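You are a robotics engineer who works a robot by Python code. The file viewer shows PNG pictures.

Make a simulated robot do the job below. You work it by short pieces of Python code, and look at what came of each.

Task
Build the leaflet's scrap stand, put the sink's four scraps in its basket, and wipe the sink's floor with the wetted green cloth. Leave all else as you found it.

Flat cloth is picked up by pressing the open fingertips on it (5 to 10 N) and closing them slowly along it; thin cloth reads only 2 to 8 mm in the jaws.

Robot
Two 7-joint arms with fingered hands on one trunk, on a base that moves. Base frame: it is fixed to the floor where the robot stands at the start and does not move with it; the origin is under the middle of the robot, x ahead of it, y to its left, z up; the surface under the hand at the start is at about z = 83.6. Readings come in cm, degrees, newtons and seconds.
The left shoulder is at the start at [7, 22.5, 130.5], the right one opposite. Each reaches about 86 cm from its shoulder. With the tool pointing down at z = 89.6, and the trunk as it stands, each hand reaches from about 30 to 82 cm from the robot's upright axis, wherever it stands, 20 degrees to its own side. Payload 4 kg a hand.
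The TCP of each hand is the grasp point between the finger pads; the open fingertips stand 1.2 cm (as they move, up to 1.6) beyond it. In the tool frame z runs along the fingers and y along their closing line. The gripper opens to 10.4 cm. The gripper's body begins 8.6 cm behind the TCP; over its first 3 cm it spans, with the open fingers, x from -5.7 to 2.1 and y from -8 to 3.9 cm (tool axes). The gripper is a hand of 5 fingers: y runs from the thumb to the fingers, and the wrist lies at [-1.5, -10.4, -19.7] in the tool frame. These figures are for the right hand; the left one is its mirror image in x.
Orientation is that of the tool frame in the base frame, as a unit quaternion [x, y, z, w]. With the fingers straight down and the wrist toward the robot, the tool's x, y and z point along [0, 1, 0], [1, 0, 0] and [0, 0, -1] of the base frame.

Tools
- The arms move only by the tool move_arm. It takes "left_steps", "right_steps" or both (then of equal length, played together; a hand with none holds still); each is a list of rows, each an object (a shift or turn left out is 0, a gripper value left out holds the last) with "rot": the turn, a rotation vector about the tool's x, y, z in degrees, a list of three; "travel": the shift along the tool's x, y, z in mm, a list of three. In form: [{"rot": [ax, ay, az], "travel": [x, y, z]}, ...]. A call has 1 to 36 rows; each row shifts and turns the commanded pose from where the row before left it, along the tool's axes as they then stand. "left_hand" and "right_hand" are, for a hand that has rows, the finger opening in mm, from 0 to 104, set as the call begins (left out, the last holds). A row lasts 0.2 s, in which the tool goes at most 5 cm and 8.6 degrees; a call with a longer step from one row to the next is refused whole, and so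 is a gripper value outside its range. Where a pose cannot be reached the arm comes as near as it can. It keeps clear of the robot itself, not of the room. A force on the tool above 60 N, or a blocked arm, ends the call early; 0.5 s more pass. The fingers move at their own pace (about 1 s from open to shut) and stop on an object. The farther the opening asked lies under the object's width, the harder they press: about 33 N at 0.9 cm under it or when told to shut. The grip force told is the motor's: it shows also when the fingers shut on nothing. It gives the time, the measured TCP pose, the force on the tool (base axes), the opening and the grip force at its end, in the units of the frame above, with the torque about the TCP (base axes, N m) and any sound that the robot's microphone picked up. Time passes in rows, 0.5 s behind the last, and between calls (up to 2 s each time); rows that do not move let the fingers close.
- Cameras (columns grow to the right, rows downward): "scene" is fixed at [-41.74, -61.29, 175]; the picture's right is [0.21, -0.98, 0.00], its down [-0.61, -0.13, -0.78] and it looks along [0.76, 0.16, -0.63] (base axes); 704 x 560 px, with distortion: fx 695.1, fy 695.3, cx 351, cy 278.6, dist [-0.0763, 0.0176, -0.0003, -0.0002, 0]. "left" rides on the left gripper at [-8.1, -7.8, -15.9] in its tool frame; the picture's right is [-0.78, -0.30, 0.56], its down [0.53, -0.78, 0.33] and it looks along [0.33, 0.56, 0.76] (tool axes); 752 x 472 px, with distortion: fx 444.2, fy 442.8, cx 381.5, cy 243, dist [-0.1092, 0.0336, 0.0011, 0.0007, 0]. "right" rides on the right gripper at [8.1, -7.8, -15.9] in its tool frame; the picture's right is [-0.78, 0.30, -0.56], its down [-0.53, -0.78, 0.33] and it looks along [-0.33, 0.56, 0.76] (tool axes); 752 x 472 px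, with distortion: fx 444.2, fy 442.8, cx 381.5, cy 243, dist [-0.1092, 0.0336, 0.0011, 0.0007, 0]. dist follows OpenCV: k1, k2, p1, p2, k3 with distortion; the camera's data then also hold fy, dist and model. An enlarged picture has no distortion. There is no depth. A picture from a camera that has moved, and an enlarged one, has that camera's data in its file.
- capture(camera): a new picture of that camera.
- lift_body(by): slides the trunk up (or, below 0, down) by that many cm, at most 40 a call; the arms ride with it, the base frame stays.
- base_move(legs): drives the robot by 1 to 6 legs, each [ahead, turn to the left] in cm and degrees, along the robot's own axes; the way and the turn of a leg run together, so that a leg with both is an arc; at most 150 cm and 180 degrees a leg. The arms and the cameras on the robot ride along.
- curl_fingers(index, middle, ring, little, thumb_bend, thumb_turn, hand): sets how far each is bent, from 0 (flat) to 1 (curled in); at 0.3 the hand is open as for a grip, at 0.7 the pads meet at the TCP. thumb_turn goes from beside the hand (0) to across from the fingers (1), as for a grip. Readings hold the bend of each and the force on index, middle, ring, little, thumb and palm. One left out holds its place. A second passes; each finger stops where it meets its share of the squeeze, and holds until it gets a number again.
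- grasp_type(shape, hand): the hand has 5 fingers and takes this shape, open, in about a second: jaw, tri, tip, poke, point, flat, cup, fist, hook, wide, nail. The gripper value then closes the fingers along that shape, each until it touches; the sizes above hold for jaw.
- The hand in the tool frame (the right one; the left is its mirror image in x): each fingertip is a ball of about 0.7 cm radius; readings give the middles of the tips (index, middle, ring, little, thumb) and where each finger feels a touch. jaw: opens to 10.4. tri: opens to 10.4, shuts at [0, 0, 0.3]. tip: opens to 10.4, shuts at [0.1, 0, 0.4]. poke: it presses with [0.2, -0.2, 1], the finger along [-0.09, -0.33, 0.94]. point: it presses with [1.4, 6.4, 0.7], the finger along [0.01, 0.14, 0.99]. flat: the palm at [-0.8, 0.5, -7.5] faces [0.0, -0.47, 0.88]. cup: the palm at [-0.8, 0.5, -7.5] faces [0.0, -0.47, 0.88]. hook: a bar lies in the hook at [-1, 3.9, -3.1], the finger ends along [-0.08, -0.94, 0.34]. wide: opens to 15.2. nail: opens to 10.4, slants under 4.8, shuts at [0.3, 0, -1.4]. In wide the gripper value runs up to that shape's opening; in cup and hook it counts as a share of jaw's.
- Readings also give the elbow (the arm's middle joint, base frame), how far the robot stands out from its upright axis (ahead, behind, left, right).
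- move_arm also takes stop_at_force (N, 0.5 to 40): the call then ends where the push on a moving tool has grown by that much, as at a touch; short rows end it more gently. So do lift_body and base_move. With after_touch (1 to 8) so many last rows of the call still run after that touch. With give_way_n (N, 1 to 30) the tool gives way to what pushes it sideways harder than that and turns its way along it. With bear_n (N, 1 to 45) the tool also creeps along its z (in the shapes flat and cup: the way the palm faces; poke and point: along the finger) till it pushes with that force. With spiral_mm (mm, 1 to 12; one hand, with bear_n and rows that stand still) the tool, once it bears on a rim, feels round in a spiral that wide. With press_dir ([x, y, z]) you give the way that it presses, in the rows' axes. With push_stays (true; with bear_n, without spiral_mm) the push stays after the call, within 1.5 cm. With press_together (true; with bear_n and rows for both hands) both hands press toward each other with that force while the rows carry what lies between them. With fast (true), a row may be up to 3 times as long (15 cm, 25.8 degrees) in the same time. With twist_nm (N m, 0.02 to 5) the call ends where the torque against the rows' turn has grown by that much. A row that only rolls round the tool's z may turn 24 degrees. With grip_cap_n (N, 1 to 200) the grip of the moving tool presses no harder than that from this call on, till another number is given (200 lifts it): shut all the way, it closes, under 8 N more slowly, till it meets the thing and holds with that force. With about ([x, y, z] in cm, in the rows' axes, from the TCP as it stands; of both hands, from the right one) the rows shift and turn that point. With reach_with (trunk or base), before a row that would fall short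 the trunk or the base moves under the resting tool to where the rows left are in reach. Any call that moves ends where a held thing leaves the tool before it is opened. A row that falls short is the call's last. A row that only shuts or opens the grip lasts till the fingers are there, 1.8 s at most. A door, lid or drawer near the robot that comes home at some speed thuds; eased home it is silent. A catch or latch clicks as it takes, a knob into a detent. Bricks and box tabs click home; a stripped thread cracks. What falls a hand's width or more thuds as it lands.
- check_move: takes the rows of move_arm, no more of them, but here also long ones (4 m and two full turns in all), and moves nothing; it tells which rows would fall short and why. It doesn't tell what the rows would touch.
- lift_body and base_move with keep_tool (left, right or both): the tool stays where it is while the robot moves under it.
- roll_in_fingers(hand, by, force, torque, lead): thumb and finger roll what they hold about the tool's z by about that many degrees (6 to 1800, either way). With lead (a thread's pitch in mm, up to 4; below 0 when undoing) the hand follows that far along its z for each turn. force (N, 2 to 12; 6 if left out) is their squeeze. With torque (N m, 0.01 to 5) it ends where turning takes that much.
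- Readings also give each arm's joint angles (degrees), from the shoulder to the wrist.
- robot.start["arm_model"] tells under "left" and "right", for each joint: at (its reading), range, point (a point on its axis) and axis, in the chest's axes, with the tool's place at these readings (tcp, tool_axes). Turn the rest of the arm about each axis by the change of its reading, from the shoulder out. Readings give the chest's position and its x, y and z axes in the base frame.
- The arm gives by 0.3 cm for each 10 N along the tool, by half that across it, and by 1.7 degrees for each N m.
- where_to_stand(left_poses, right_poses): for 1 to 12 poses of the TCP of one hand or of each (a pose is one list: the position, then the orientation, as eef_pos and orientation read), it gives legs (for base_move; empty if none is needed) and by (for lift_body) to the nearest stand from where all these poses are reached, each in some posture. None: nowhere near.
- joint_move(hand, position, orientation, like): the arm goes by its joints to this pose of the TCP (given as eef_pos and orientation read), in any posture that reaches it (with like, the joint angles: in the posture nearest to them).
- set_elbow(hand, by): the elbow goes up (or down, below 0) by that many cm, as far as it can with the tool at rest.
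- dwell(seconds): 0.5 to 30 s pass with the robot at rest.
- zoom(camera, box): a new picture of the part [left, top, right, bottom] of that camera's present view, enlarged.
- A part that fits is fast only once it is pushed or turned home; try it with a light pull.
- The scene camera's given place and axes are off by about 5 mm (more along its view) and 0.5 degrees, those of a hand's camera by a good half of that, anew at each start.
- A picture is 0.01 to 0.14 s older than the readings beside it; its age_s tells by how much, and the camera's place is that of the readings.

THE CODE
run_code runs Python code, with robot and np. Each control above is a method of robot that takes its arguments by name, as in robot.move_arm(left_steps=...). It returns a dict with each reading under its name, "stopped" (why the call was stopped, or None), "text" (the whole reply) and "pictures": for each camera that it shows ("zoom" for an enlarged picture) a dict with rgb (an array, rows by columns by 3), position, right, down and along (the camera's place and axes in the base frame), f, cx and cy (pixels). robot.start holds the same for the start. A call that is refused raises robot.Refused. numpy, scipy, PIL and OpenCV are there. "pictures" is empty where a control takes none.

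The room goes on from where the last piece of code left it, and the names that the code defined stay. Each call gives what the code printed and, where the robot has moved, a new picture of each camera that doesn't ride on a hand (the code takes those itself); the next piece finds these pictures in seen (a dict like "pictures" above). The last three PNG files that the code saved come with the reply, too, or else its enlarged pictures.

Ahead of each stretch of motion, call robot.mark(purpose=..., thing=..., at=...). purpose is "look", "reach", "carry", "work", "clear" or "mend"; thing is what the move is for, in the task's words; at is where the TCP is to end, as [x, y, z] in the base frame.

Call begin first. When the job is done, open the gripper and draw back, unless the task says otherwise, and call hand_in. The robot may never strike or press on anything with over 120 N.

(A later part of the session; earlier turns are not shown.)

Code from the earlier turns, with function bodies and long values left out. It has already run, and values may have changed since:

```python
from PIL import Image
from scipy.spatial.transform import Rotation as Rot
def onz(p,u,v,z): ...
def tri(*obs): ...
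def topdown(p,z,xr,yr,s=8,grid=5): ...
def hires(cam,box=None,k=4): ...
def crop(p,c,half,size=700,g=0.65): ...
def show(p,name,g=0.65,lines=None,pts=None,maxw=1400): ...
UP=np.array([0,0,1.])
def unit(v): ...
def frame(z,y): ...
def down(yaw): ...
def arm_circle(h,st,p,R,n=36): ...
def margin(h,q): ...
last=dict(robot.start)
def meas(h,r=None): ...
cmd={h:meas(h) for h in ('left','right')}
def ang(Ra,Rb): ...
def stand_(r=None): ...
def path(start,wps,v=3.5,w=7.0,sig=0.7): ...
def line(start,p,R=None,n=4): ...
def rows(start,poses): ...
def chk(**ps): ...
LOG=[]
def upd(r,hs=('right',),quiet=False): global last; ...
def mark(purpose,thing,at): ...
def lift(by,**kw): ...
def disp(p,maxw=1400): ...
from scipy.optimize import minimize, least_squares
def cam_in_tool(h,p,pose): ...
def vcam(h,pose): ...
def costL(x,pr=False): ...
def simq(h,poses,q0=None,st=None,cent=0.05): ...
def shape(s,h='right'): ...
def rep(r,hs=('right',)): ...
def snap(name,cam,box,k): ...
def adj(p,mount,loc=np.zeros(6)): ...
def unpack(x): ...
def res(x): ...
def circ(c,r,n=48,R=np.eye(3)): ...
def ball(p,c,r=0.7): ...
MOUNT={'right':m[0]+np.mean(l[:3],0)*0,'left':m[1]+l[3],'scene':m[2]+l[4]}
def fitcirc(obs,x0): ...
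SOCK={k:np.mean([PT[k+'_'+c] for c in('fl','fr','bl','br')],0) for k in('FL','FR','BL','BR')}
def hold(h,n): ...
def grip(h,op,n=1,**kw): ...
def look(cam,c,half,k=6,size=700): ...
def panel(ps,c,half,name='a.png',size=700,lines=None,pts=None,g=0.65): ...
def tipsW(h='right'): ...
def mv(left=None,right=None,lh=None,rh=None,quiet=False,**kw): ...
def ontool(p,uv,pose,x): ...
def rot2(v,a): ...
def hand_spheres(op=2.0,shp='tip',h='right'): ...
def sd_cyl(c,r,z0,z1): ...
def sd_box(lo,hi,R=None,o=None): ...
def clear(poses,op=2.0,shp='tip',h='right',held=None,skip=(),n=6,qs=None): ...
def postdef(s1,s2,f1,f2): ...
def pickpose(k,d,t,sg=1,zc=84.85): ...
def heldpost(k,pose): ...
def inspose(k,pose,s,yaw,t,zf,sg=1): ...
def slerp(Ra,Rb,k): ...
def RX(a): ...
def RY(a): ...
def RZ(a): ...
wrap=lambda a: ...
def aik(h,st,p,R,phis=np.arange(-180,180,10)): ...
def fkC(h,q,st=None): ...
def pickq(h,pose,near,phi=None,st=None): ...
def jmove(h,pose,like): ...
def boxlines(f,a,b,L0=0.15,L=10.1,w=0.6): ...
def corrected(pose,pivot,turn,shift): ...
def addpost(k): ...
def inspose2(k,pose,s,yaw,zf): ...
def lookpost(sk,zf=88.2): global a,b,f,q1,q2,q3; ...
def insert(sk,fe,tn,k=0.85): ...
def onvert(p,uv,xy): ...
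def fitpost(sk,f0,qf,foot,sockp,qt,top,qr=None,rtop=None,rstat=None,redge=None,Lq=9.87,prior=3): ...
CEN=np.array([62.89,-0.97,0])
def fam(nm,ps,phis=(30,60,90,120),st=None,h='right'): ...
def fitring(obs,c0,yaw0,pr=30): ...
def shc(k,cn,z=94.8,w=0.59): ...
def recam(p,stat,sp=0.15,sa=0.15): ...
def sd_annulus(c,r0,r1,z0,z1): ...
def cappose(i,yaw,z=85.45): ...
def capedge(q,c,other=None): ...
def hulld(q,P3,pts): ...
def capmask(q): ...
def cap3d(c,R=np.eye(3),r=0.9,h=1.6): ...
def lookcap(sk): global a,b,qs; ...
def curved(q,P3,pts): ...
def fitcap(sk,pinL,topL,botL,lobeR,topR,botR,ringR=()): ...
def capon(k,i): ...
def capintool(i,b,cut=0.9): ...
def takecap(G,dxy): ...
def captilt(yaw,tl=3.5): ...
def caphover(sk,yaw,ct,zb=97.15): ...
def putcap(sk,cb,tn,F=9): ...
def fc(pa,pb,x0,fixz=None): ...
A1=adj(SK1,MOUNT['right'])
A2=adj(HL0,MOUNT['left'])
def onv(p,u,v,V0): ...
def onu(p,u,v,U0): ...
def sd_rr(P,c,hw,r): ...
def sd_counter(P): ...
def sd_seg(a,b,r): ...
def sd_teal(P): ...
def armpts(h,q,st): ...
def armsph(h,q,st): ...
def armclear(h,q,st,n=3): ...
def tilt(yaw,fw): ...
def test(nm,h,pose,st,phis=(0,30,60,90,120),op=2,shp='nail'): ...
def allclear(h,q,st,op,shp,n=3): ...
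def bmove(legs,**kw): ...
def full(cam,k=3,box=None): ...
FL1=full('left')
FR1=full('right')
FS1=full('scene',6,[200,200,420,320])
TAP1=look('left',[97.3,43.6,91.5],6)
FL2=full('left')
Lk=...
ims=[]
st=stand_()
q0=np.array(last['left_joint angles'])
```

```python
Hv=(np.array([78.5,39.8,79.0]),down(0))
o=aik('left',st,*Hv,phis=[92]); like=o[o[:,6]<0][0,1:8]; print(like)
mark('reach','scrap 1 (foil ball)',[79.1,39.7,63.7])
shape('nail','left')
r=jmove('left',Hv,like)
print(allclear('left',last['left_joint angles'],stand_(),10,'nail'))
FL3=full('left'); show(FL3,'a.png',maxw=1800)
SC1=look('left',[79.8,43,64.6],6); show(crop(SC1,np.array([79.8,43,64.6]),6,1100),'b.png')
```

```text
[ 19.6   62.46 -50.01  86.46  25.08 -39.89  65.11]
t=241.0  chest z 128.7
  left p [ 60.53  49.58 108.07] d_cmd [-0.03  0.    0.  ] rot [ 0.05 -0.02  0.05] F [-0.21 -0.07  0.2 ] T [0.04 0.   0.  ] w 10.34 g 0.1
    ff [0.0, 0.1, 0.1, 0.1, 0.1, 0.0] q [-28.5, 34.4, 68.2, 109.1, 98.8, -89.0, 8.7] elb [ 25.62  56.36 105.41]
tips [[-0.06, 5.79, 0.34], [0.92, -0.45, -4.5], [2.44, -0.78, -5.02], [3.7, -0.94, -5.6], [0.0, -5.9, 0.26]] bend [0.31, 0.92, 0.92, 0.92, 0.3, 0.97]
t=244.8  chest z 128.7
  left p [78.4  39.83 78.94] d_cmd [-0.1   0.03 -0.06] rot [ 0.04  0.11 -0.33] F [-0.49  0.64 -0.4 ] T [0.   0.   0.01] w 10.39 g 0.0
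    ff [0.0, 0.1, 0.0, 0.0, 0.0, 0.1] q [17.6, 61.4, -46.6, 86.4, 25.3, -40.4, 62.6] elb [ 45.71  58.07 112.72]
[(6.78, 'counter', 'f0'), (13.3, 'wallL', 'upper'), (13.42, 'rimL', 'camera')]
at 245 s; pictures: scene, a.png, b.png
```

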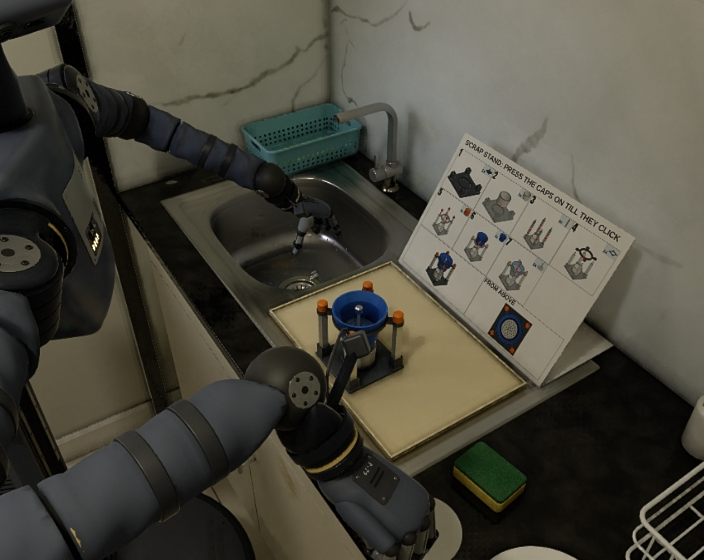

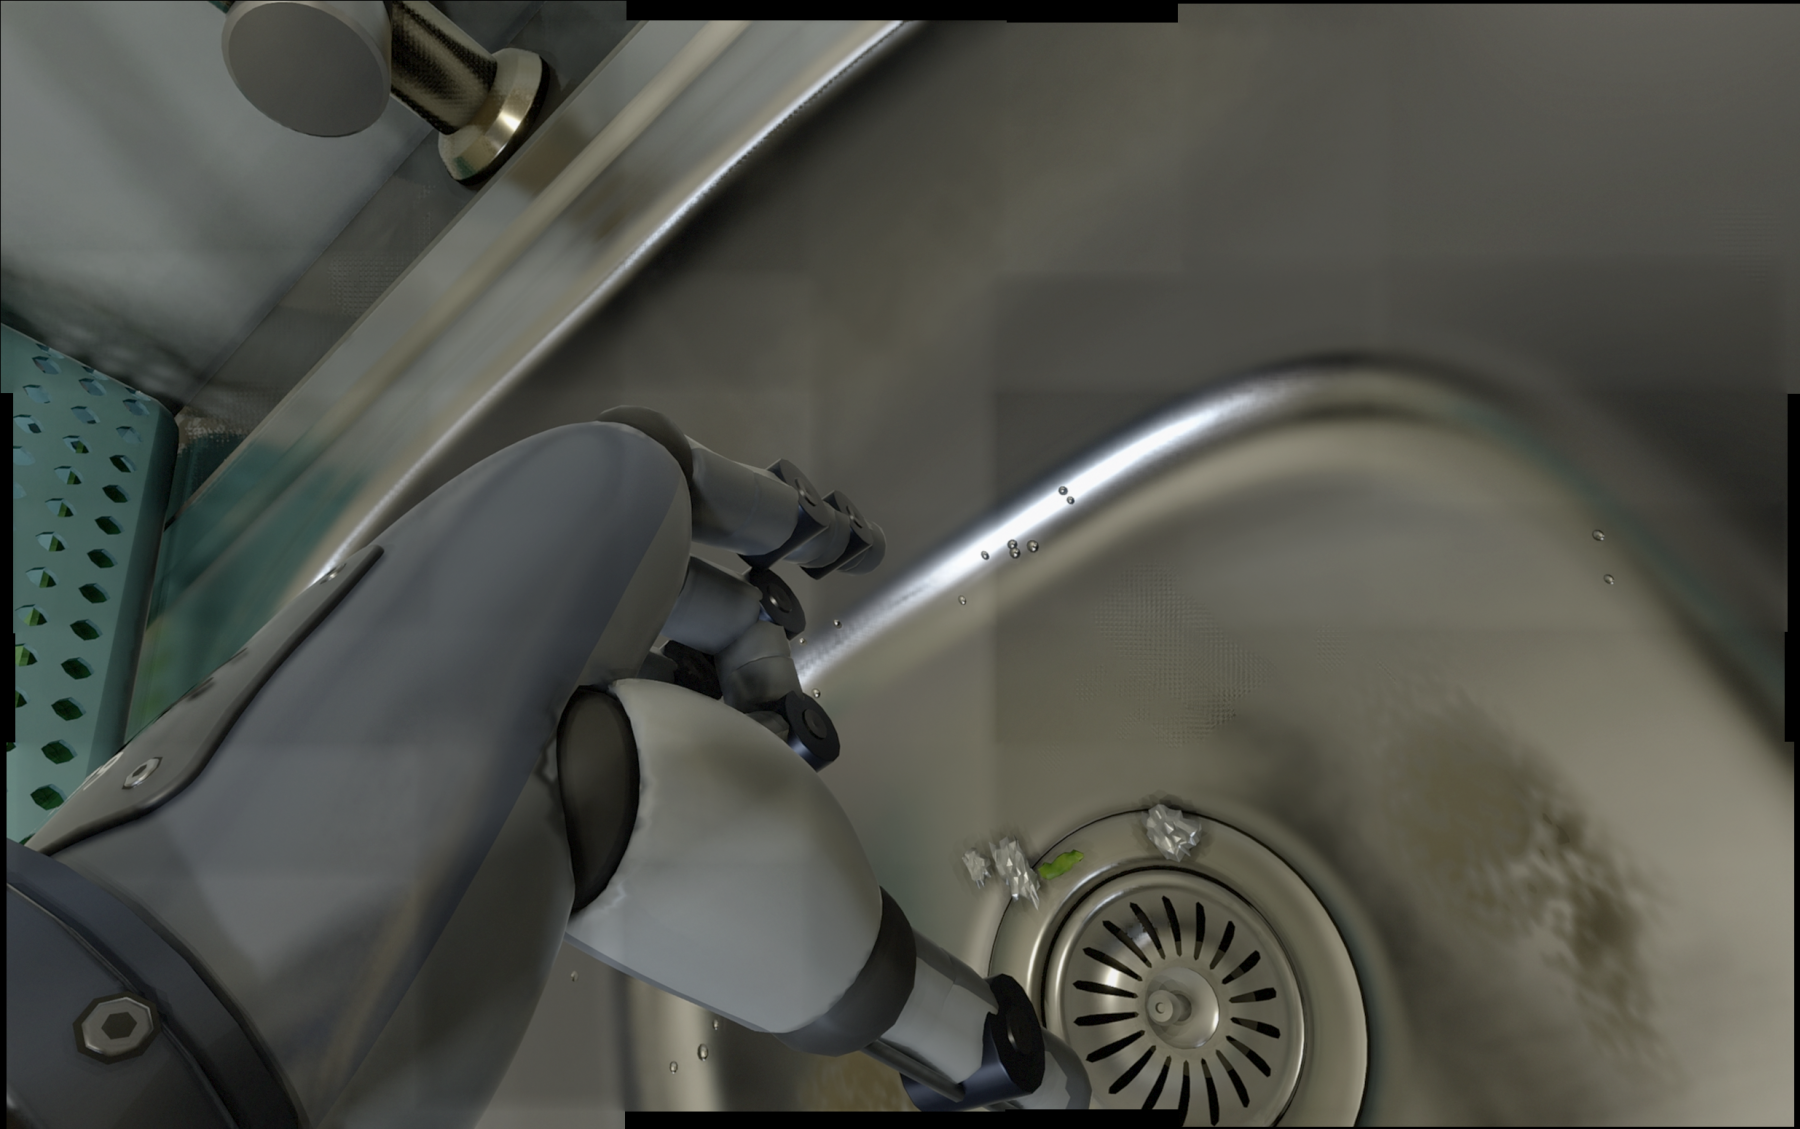

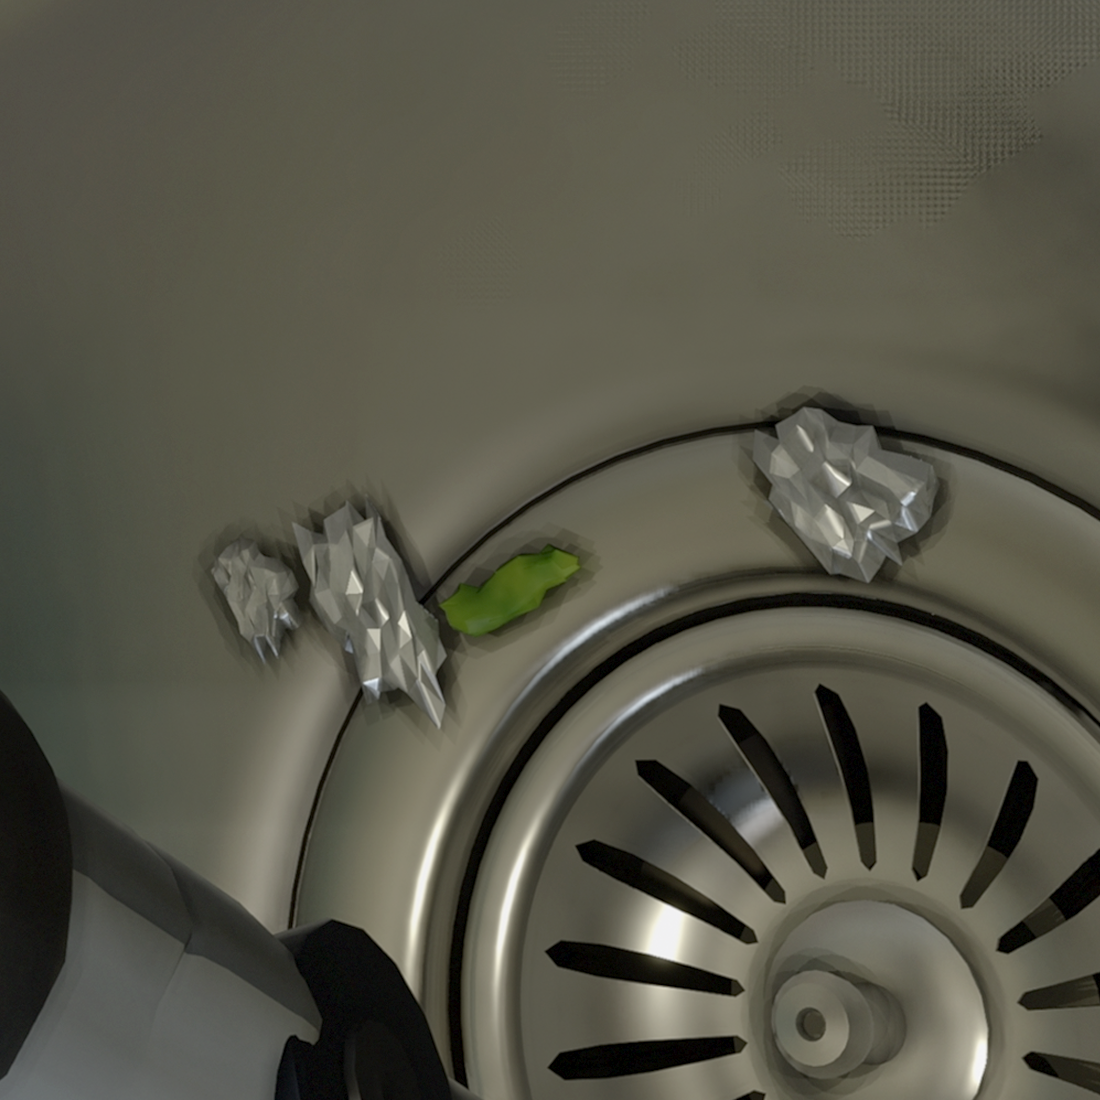

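```python
qa=crop(SC1,np.array([79.8,43,64.6]),6,1100)
s=1971/1400
for nm,p0,p1,p2 in [('small',(254,597),(62,131),(945,354)),('big',(370,608),(90,180),(972,367)),('green',(510,590),(130,233),(1009,379)),('ball',(843,492),(247,348),(1108,391)),('knob',(811,1024),(5,375),(1008,486))]:
    print(nm,tri((qa,*p0),(A1,*p1),(A2,p2[0]*s,p2[1]*s)))
def rr(x):
    C=circ(x[:3],x[3],180)
    return np.r_[curved(qa,C,[(293,920),(312,820),(355,705),(440,581),(530,502),(660,443),(760,425),(960,443),(1090,495)])/2,curved(A1,C,[(5,173),(130,215),(200,257),(255,312),(291,400),(275,465),(200,540),(100,574),(20,581)]),curved(A2,C,np.array([(861,510),(880,445),(930,397),(1040,365),(1150,405),(1173,470),(1140,543),(1060,594),(990,606),(900,580)])*s)]
so=least_squares(rr,[74.6,42.5,64.4,5.85]); print('flange',so.x,np.sqrt(np.mean(so.fun**2)))
Image.fromarray(np.hstack([topdown(SC1,64.7,(75,85),(37,49),s=80,grid=1),topdown(A2,64.7,(75,85),(37,49),s=80,grid=1)])).save('a.png')
print([ (l['right_width'],l['right_fingertips'][0],l['right_fingertips'][4]) for c,l in LOG if l['right_shape']=='nail'])
```

```text
small (array([80.84, 46.33, 65.13]), [0.09, 0.12, 0.05])
big (array([80.15, 45.04, 65.1 ]), [0.12, 0.16, 0.07])
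green (array([79.58, 43.46, 65.05]), [0.09, 0.15, 0.07])
ball (array([78.82, 39.59, 65.2 ]), [0.08, 0.12, 0.05])
knob (array([74.62, 42.44, 64.46]), [0.11, 0.17, 0.08])
flange [74.51 42.39 64.92  5.82] 3.1447632350772965
[(9.36, [0.0, 5.98, 0.21], [-0.09, -5.92, 0.12]), (2.06, [0.32, 1.68, -1.43], [0.22, -1.76, -1.48]), (2.01, [0.32, 1.68, -1.43], [0.22, -1.76, -1.48]), (0.52, [0.41, 0.73, -1.4], [0.32, -1.24, -1.63]), (0.48, [0.41, 0.73, -1.4], [0.32, -1.24, -1.63]), (0.24, [0.49, 0.61, -1.32], [0.18, -1.03, -1.49]), (0.19, [0.37, 0.7, -1.33], [0.38, -1.16, -1.38]), (0.31, [0.4, 0.67, -1.37], [0.33, -1.18, -1.53]), (0.22, [0.39, 0.76, -1.26], [0.33, -1.15, -1.4]), (0.21, [0.39, 0.76, -1.26], [0.33, -1.15, -1.4]), (0.22, [0.39, 0.76, -1.26], [0.33, -1.15, -1.4]), (2.39, [0.27, 2.05, -1.24], [0.27, -2.0, -1.44]), (2.39, [0.27, 2.05, -1.24], [0.27, -2.0, -1.44])]
at 245 s; pictures: a.png
```

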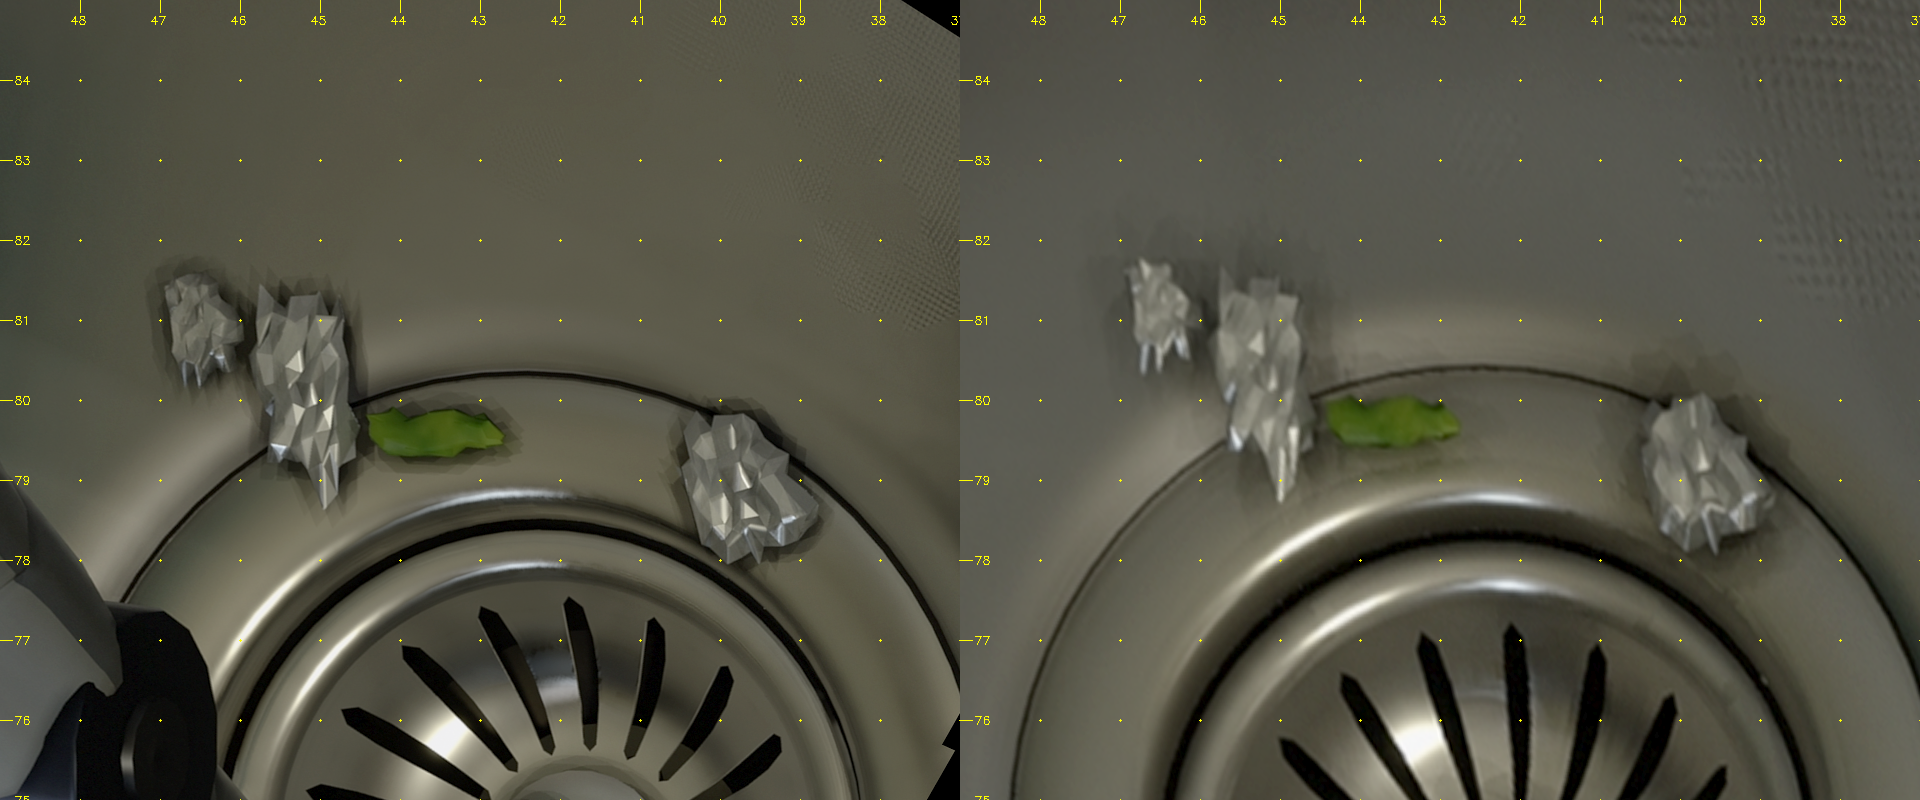

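```python
SCR={'ball':np.array([78.9,39.66,64.9]),'green':np.array([79.6,43.53,64.8]),'big':np.array([80.2,45.13,64.9]),'small':np.array([80.95,46.45,64.9])}
def scpose(k,yaw,z): R=down(yaw); return np.array([*SCR[k][:2],z])-R@np.array([-0.3,-0.12,0]),R
G=scpose('ball',0,66.5)
p=path(cmd['left'],[(G[0]+UP*4,G[1]),G],v=3.5)
t=chk(left=p+[(G[0]-UP*2.8,G[1])])['text']; print(t)
mark('reach','scrap 1 (foil ball)',G[0]-UP*2.3)
r=mv(left=p,lh=30); print(r['left_fingertips'],allclear('left',r['left_joint angles'],stand_(),3,'nail'),armclear('left',r['left_joint angles'],stand_()))
SC2=look('left',[79.8,42,64.6],6); T=tipsW('left'); qb=crop(SC2,np.array([79.5,41.5,65.2]),5,1100)
show(qb,'a.png',lines=[circ(SCR[k],0.5) for k in SCR]+[ball(qb,T[0],0.7),ball(qb,T[4],0.7),circ(so.x[:3],so.x[3])]); print(T[[0,4]])
```

```text
every row is in reach
left fingertips at the last pose, as now bent (base frame): [[88.2, -31.7, 63.5], [84.5, -26.7, 68.4], [85.4, -25.4, 69.2], [86.1, -24.5, 69.8], [79.9, -23.4, 63.5]]
t=246.5  chest z 128.7
  > left joints allow a turn about the tool's z of: [10.0, -80.0]
  left p [79.04 39.84 66.53] d_cmd [ 0.02 -0.12  0.03] rot [ 0.04  0.11 -0.33] F [ 0.07 -0.07 -0.1 ] T [ 0.03  0.   -0.01] w 3.14 g 3.7
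    ff [0.0, 0.0, 0.1, 0.0, 0.0, 0.0] q [19.9, 44.2, -49.9, 56.5, 18.5, -23.7, 59.6] elb [ 46.56  50.62 105.9 ]
[[-0.17, 2.12, -1.39], [0.84, -0.32, -4.67], [2.53, -0.66, -5.57], [3.67, -0.76, -6.2], [-0.24, -2.28, -1.43]] [(1.11, 'counter', 'thumbtip'), (4.7, 'counter', 'fore'), (8.88, 'rimL', 'camera')] [(4.7, 'counter', 'fore'), (17.3, 'rimL', 'fore'), (18.8, 'teal', 'fore')]
[[81.16 39.65 67.92]
 [76.76 39.61 67.96]]
at 246 s; pictures: scene, a.png
```

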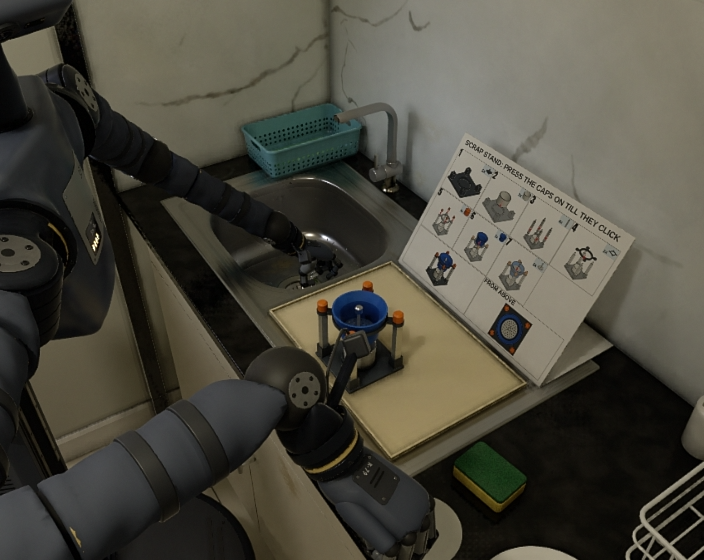

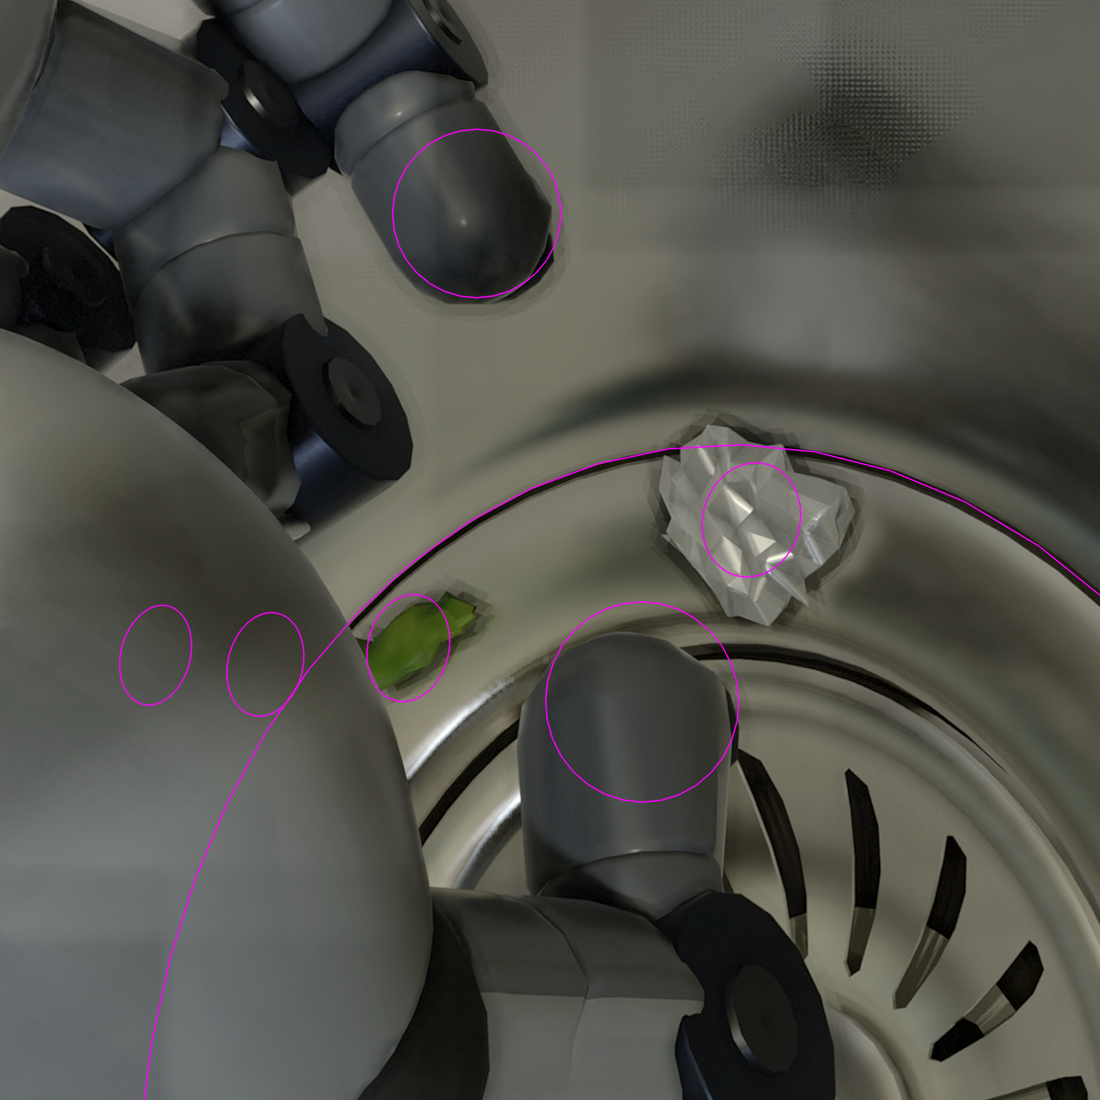

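```python
for pa,pb in [((838,478),(738,500)),((866,581),(768,623)),((937,480),(850,505)),((808,408),(713,426)),((579,565),(476,613))]:
    print(tri((qa,*pa),(qb,*pb)))
SCR['ball']=np.array([78.8,39.55,65.25]); G=scpose('ball',0,64.75); g=G[0]+np.array([0.03,0.05,0])
r=mv(left=line(cmd['left'],g,n=3),stop_at_force=3)
r=mv(left=hold('left',3),bear_n=3); print(r['left_fingertips'])
r=mv(left=hold('left',4),lh=0,bear_n=3,grip_cap_n=5); print(r['left_fingertips'])
SC3=look('left',[79,40,65.2],5); T=tipsW('left'); qc=crop(SC3,np.array([79,40,65.4]),4,900); show(qc,'a.png'); print(T[[0,4]])
```

```text
(array([78.83, 39.49, 65.45]), [0.04, 0.04])
(array([77.92, 39.81, 65.03]), [0.03, 0.03])
(array([78.46, 38.69, 65.06]), [0.02, 0.02])
(array([79.61, 39.48, 65.37]), [0.02, 0.02])
(array([79.43, 42.6 , 64.97]), [0.03, 0.03])
t=247.7  chest z 128.7
  > left joints allow a turn about the tool's z of: [10.0, -80.0]
  left p [78.92 39.85 64.73] d_cmd [-0.03 -0.05 -0.02] rot [-0.04 -0.11 -0.18] F [ 0.57  0.14 -0.7 ] T [-0.01  0.03  0.03] w 3.03 g 0.0
    ff [0.1, 0.1, 0.1, 0.1, 0.1, 0.0] q [20.7, 41.2, -50.2, 50.9, 17.9, -20.8, 58.8] elb [ 46.59  49.19 104.94]
t=248.6  chest z 128.7
  > left_mean force: [0.18, -0.02, 0.08]
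  > right_mean force: [0.01, -0.18, 0.01]
  > left joints allow a turn about the tool's z of: [10.0, -70.0]
  left p [79.08 39.82 64.39] d_cmd [0. 0. 0.] rot [-0.04 -0.11 -0.18] F [-0.42 -0.71 -0.2 ] T [ 0.   -0.01  0.02] w 3.03 g 0.1
    ff [0.0, 0.0, 0.0, 0.1, 0.1, 0.0] q [20.9, 40.6, -50.2, 49.7, 17.7, -20.2, 58.6] elb [ 46.81  48.69 104.78]
[[-0.16, 2.3, -1.4], [0.94, -0.41, -4.68], [2.47, -0.64, -5.51], [3.55, -0.79, -6.06], [-0.24, -2.28, -1.43]]
t=251.1  chest z 128.7
  > left_mean force: [-0.26, 0.33, 2.24]
  > right_mean force: [0.06, 0.0, 0.09]
  > left joints allow a turn about the tool's z of: [10.0, -70.0]
  left p [79.1  39.92 64.21] d_cmd [0. 0. 0.] rot [-0.04 -0.11 -0.18] F [0.21 0.35 3.2 ] T [0.01 0.   0.  ] w 0.0 g 5.5
    ff [0.0, 0.1, 0.0, 0.1, 0.1, 0.1] q [20.9, 40.4, -50.2, 49.3, 17.7, -19.9, 58.5] elb [ 46.7   48.7  104.78]
[[-0.41, 0.41, -1.47], [0.82, -0.35, -5.32], [2.59, -0.64, -5.97], [3.66, -0.76, -6.5], [-0.32, -0.68, -1.56]]
[[79.51 39.51 65.68]
 [78.42 39.6  65.77]]
at 251 s; pictures: scene, a.png
```

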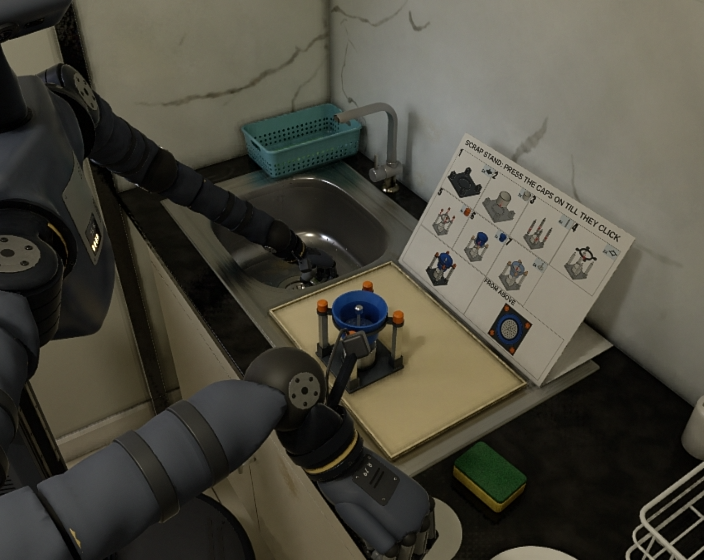

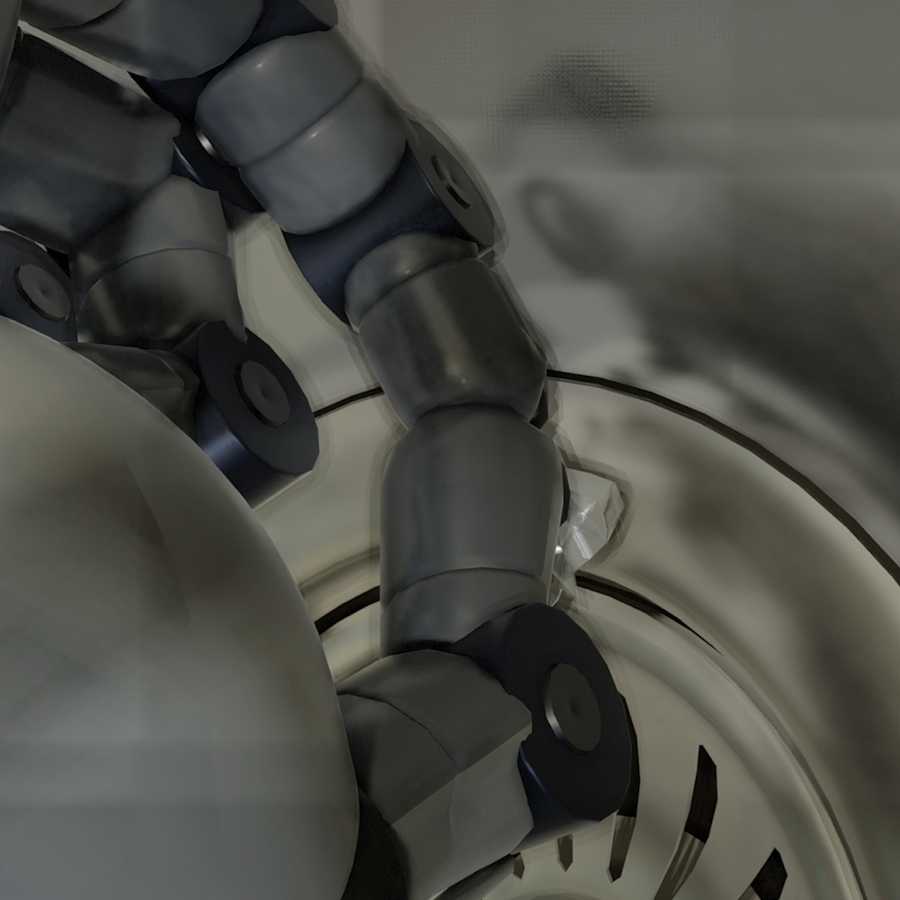

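```python
mark('mend','scrap 1 (foil ball)',cmd['left'][0])
c0=cmd['left']
r=mv(left=[(c0[0]+UP*0.5,c0[1]),(c0[0]+UP*0.7,c0[1]),(c0[0]+UP*0.7,c0[1])],lh=38); print(r['left_fingertips'])
SC4=look('left',[79,40,65.0],5); T=tipsW('left'); qd=crop(SC4,np.array([79,40,65.0]),4,900)
show(qd,'a.png',lines=[circ(so.x[:3],so.x[3]),circ(SCR['ball'],0.5),ball(qd,T[0],0.7),ball(qd,T[4],0.7)]); print(T[[0,4]])
```

```text
t=252.2  chest z 128.7
  > left joints allow a turn about the tool's z of: [10.0, -80.0]
  left p [78.98 39.82 64.89] d_cmd [-0.13 -0.1  -0.02] rot [-0.04 -0.11 -0.18] F [0.07 0.35 0.5 ] T [-0.01 -0.   -0.01] w 3.76 g 0.0
    ff [0.0, 0.1, 0.0, 0.0, 0.0, 0.0] q [20.4, 41.4, -49.8, 51.7, 17.7, -21.3, 58.8] elb [ 46.56  48.97 105.18]
[[-0.2, 2.63, -1.4], [0.87, -0.44, -4.64], [2.31, -0.8, -5.6], [3.68, -0.79, -6.23], [-0.05, -2.65, -1.48]]
[[81.6  39.61 66.3 ]
 [76.32 39.78 66.37]]
at 252 s; pictures: scene, a.png
```

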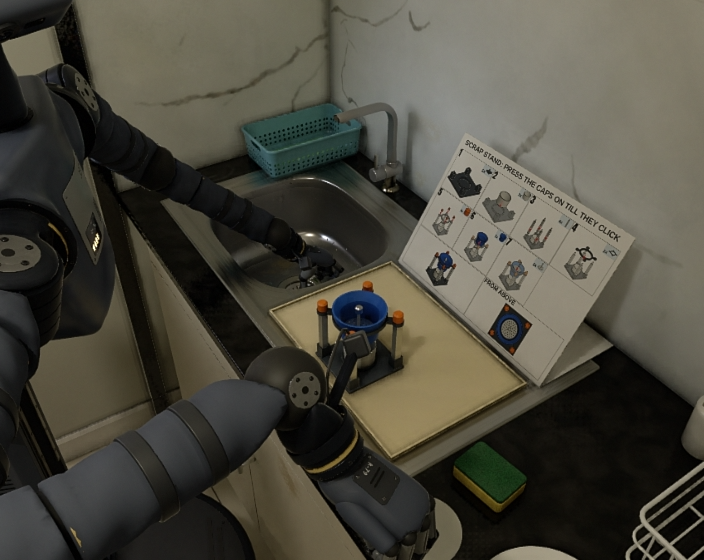

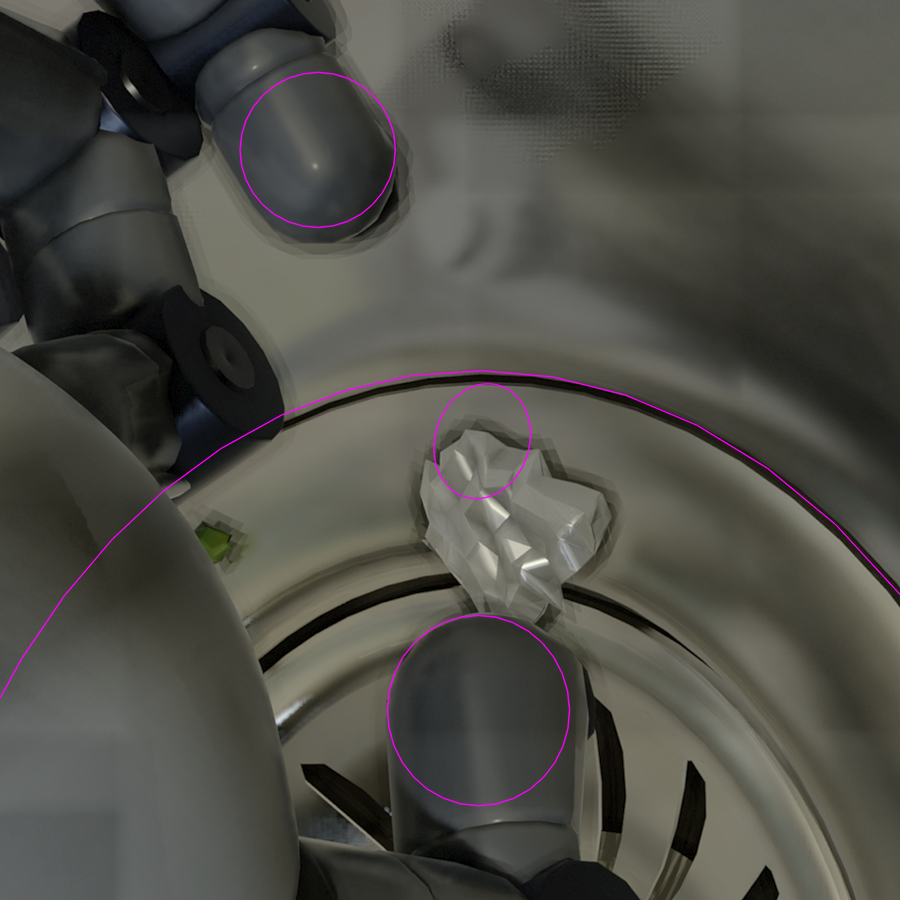

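```python
for c_,l in LOG:
    if l['right_shape']=='nail': print(l['time_s'],l['right_eef_pos'][2],l['right_ft_force'],l['right_finger forces'],l['right_width'],l.get('right_touch'))
print(LOG[-2][1]['text'])
def rr2(x):
    C=circ(x[:3],x[3],180)
    return np.r_[curved(qa,C,[(462,1090),(458,980),(478,855),(540,735),(640,645),(740,606),(830,601),(960,630),(1090,710)])/2,curved(qb,C,[(425,835),(470,770),(515,730),(720,651),(800,660),(880,688),(960,733)])/2,curved(qd,C,[(265,668),(330,618),(400,588),(455,580),(580,593),(650,622)])/2,curved(A1,C,[(5,247),(90,280),(160,325),(205,380),(212,425)]),curved(A2,C,np.array([(905,505),(925,455),(975,420),(1035,409),(1095,428),(1122,475),(915,540)])*s)]
si=least_squares(rr2,[74.6,42.5,64.4,4.05]); print('groove',si.x,np.sqrt(np.mean(si.fun**2)))
for z in (65.0,65.3): print(z,onz(qd,495,512,z),onz(qd,610,515,z-0.35),onz(qd,470,432,z-0.05))
Image.fromarray(np.hstack([topdown(SC2,65.15,(75,83),(36,44),s=100,grid=1),topdown(SC4,65.0,(75,83),(36,44),s=100,grid=1)])).save('a.png')
for ya in (35,50): test('yaw%d'%ya,'left',(np.array([78,39.7,64.0]),down(ya)),stand_(),phis=(70,90))
```

```text
119.4 88.17 [-0.3, -0.5, 0.0] [0.0, 0.0, 0.0, 0.1, 0.1, 0.1] 9.36 None
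123.1 85.9 [-0.2, 0.5, -0.3] [0.0, 0.1, 0.1, 0.0, 0.1, 0.0] 2.06 None
125.7 83.43 [0.4, -0.1, 2.2] [2.0, 0.0, 0.0, 0.0, 0.1, 0.0] 2.01 [[0.62, 1.28, -0.66], None, None, None, None]
127.7 83.41 [-0.2, 0.9, 3.8] [7.3, 0.0, 0.0, 0.0, 4.9, 0.0] 0.52 [[0.42, 0.55, -0.95], None, None, None, [0.32, -0.66, -1.44]]
128.7 84.72 [-0.3, 1.1, -0.9] [4.1, 0.0, 0.1, 0.0, 4.2, 0.1] 0.48 [[0.21, 0.15, -1.07], None, None, None, [0.04, -0.64, -1.1]]
129.7 86.63 [0.0, 0.3, 0.4] [10.7, 0.0, 0.0, 0.0, 10.7, 0.1] 0.24 [[0.21, 0.29, -0.93], None, None, None, [0.13, -0.44, -0.85]]
131.7 86.6 [0.7, -0.1, 0.8] [11.0, 0.0, 0.1, 0.1, 10.9, 0.0] 0.19 [[0.22, 0.2, -0.88], None, None, None, [0.09, -0.55, -0.88]]
133.7 86.6 [0.7, 0.2, 0.3] [5.5, 0.0, 0.1, 0.0, 5.2, 0.0] 0.31 [[-0.01, 0.25, -0.89], None, None, None, [0.03, -0.61, -0.85]]
135.7 86.6 [-0.5, 0.0, -0.2] [9.8, 0.1, 0.0, 0.0, 9.3, 0.0] 0.22 [[0.13, 0.15, -0.76], None, None, None, [-0.04, -0.66, -0.84]]
138.8 97.09 [-0.7, 0.1, 1.0] [9.7, 0.0, 0.0, 0.0, 9.5, 0.0] 0.21 [[-0.04, 0.27, -0.79], None, None, None, [-0.07, -0.62, -0.77]]
141.3 94.52 [0.0, -0.3, -0.3] [9.9, 0.0, 0.0, 0.1, 9.6, 0.1] 0.22 [[0.03, 0.21, -0.81], None, None, None, [-0.02, -0.54, -0.8]]
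143.0 94.5 [0.6, 0.0, -0.3] [0.1, 0.0, 0.0, 0.0, 0.0, 0.0] 2.39 None
144.4 101.4 [0.0, -0.6, -0.2] [0.0, 0.0, 0.0, 0.0, 0.0, 0.0] 2.39 None
time_s: 251.1
left_eef_pos: [84.16, -27.71, 64.21]
left_orientation: [0.924, 0.381, 0.0, 0.001]
left_ft_force: [0.4, 0.1, 3.2]
left_mean force: [-0.26, 0.33, 2.24]
left_ft_torque: [0.01, -0.01, 0.0]
left_width: 0.0
left_gripper_force: 5.5
left_shape: nail
left_bend: [0.76, 0.97, 0.98, 0.99, 0.5, 1.0]
left_finger forces: [0.0, 0.1, 0.0, 0.1, 0.1, 0.1]
left_fingertips: [[-0.41, 0.41, -1.47], [0.82, -0.35, -5.32], [2.59, -0.64, -5.97], [3.66, -0.76, -6.5], [-0.32, -0.68, -1.56]]
left_joint angles: [20.9, 40.4, -50.2, 49.3, 17.7, -19.9, 58.5]
left_elbow: [67.46, 1.41, 104.78]
right_eef_pos: [-4.34, -57.92, 109.11]
right_orientation: [0.99, -0.139, 0.001, 0.0]
right_ft_force: [-0.2, 0.3, -0.6]
right_mean force: [0.06, 0.0, 0.09]
right_ft_torque: [0.0, 0.02, 0.0]
right_width: 3.41
right_gripper_force: 0.1
right_shape: tip
right_bend: [0.57, 0.93, 0.95, 0.96, 0.57, 1.0]
right_finger forces: [0.0, 0.0, 0.0, 0.1, 0.0, 0.0]
right_fingertips: [[-0.06, 2.26, 0.49], [-0.89, -0.37, -4.71], [-2.52, -0.72, -5.41], [-3.57, -0.81, -6.11], [0.01, -2.27, 0.31]]
right_joint angles: [72.0, 95.8, -72.6, 126.3, 55.6, -77.4, 75.4]
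right_elbow: [-26.99, -28.09, 129.78]
left joints allow a turn about the tool's z of: [10.0, -70.0]
trunk travel left (down, up): [-78.2, 15.8]
robot x, y, heading: [21.52, -0.38, -66.1]
stands out: [55.9, 27.0, 52.8, 62.3]
chest position: [21.02, -0.09, 128.67]
chest axes: [[0.4081, -0.9129, 0.0002], [0.9129, 0.4081, 0.0003], [-0.0004, 0.0, 1.0]]
groove [74.51 42.45 64.07  4.13] 2.38240999756868
65.0 [78.27 39.78 65.  ] [77.86 38.92 64.65] [79.07 39.78 64.95]
65.3 [78.13 39.63 65.3 ] [77.74 38.79 64.95] [78.92 39.63 65.25]
yaw35 d 59.6 [('counter', (-1.4, 'thumbtip', 0)), ('rimL', (6.06, 'camera', 0))]
    [ 70  21  34 -44  51   2 -47  94  49] [(2.4, 'counter', 'fore'), (11.0, 'rimL', 'fore')]
    [ 90  29  38 -67  51  11 -46 106  49] [(3.6, 'counter', 'fore'), (11.0, 'rimL', 'fore')]
yaw50 d 60.6 [('counter', (-1.4, 'thumbtip', 0)), ('rimL', (5.93, 'camera', 0))]
    [ 70  26  31 -49  46   5 -56 106  44] [(3.6, 'counter', 'fore'), (8.8, 'rimL', 'fore')]
    [ 90  33  35 -72  46  18 -54 116  44] [(4.7, 'counter', 'fore'), (8.8, 'rimL', 'fore')]
at 252 s; pictures: a.png
```

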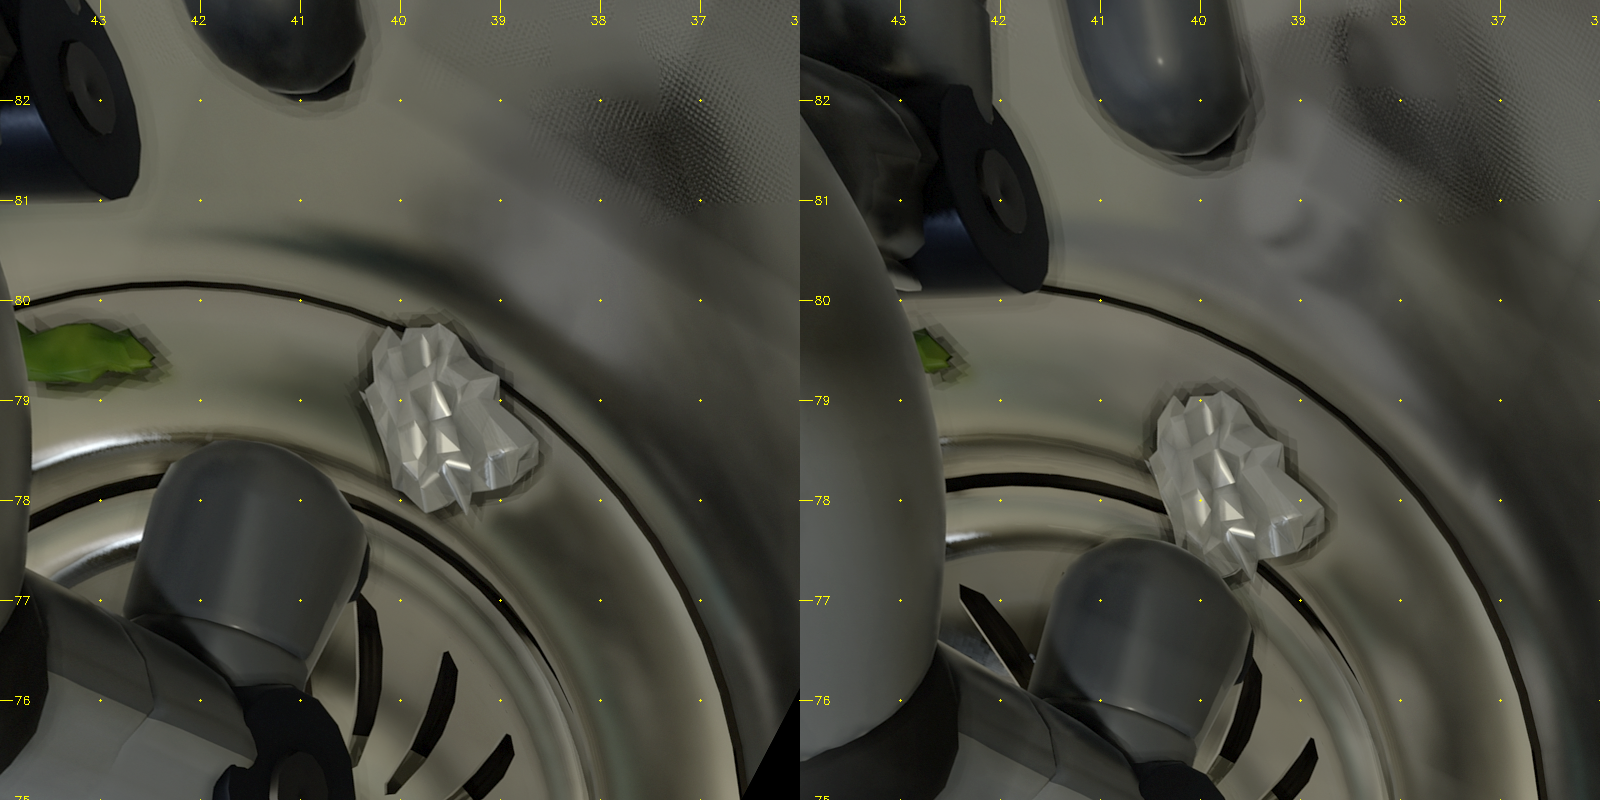

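```python
DR=np.array([74.51,42.42,0])
def leanR(yaw,lean,fw=0):
    """lean: vector (deg) by which the fingers point away from straight down"""
    d=np.array([lean[0],lean[1],0.]); return Rot.from_rotvec(np.radians(np.cross(-UP,d))).as_matrix()@tilt(yaw,fw)
NP=np.array([-0.28,-0.08,-0.66])   # between the nail edges, left hand
def nailpose(c,R): return np.array(c,float)-R@NP,R
SCR['ball']=np.array([78.15,39.68,64.9]); rad=unit((SCR['ball']-DR)*[1,1,0])
R1=leanR(50,rad*7,3); print(R1[:,2])
G=nailpose([78.15,39.68,65.75],R1); c0=cmd['left']
p=path(c0,[(c0[0]+UP*0.3,down(12)),G],w=7.5,sig=0.5)
print(len(p),chk(left=p+[(G[0]-UP*1.6,R1)])['text'][:60],clear(p,2.4,'nail','left',n=3))
r=mv(left=p,lh=24); print(r['left_fingertips'],armclear('left',r['left_joint angles'],stand_()))
def lookn(k,half=3.5,extra=()):
    global qd,SCk
    c=SCR[k]+UP*0.4; SCk=look('left',c,half+0.7); T=tipsW('left'); qd=crop(SCk,c,half,900); pr,Rr=meas('left'); n=pr+Rr@NP
    gl=np.array([n-Rr[:,1]*1.5,n+Rr[:,1]*1.5]); gl2=gl.copy(); gl2[:,2]=SCR[k][2]
    show(qd,'a.png',lines=[circ(so.x[:3],so.x[3]),circ(SCR[k],0.3),ball(qd,T[0],0.7),ball(qd,T[4],0.7),(gl2,(0,255,0))]+list(extra)); print(T[[0,4]],'nail mid',n)
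lookn('ball')
```

```text
[ 0.13 -0.03 -0.99]
9 every row is in reach
left fingertips at the last pose, as n [('counter', (-0.45, 'thumbtip', 0)), ('rimL', (6.28, 'camera', 6)), ('leaflet', (10.21, 'camera', 8))]
t=254.4  chest z 128.7
  > left joints allow a turn about the tool's z of: [110.0, -50.0]
  left p [77.96 39.79 64.94] d_cmd [-0.12 -0.11 -0.13] rot [-0.17 -0.04  0.09] F [ 0.42 -0.57  0.  ] T [-0.01 -0.01 -0.02] w 2.45 g 0.0
    ff [0.0, 0.0, 0.1, 0.0, 0.0, 0.1] q [14.6, 27.1, -27.3, 54.0, -12.7, -53.5, 105.2] elb [43.18 43.52 99.88]
[[-0.18, 1.84, -1.36], [0.87, -0.44, -4.64], [2.37, -0.75, -5.48], [3.66, -0.77, -6.19], [-0.23, -2.03, -1.49]] [(0.9, 'counter', 'fore'), (9.3, 'rimL', 'fore'), (12.6, 'rimF', 'fore')]
[[79.09 41.14 66.41]
 [76.65 38.13 66.33]] nail mid [78.03 39.57 65.62]
at 254 s; pictures: scene, a.png
```

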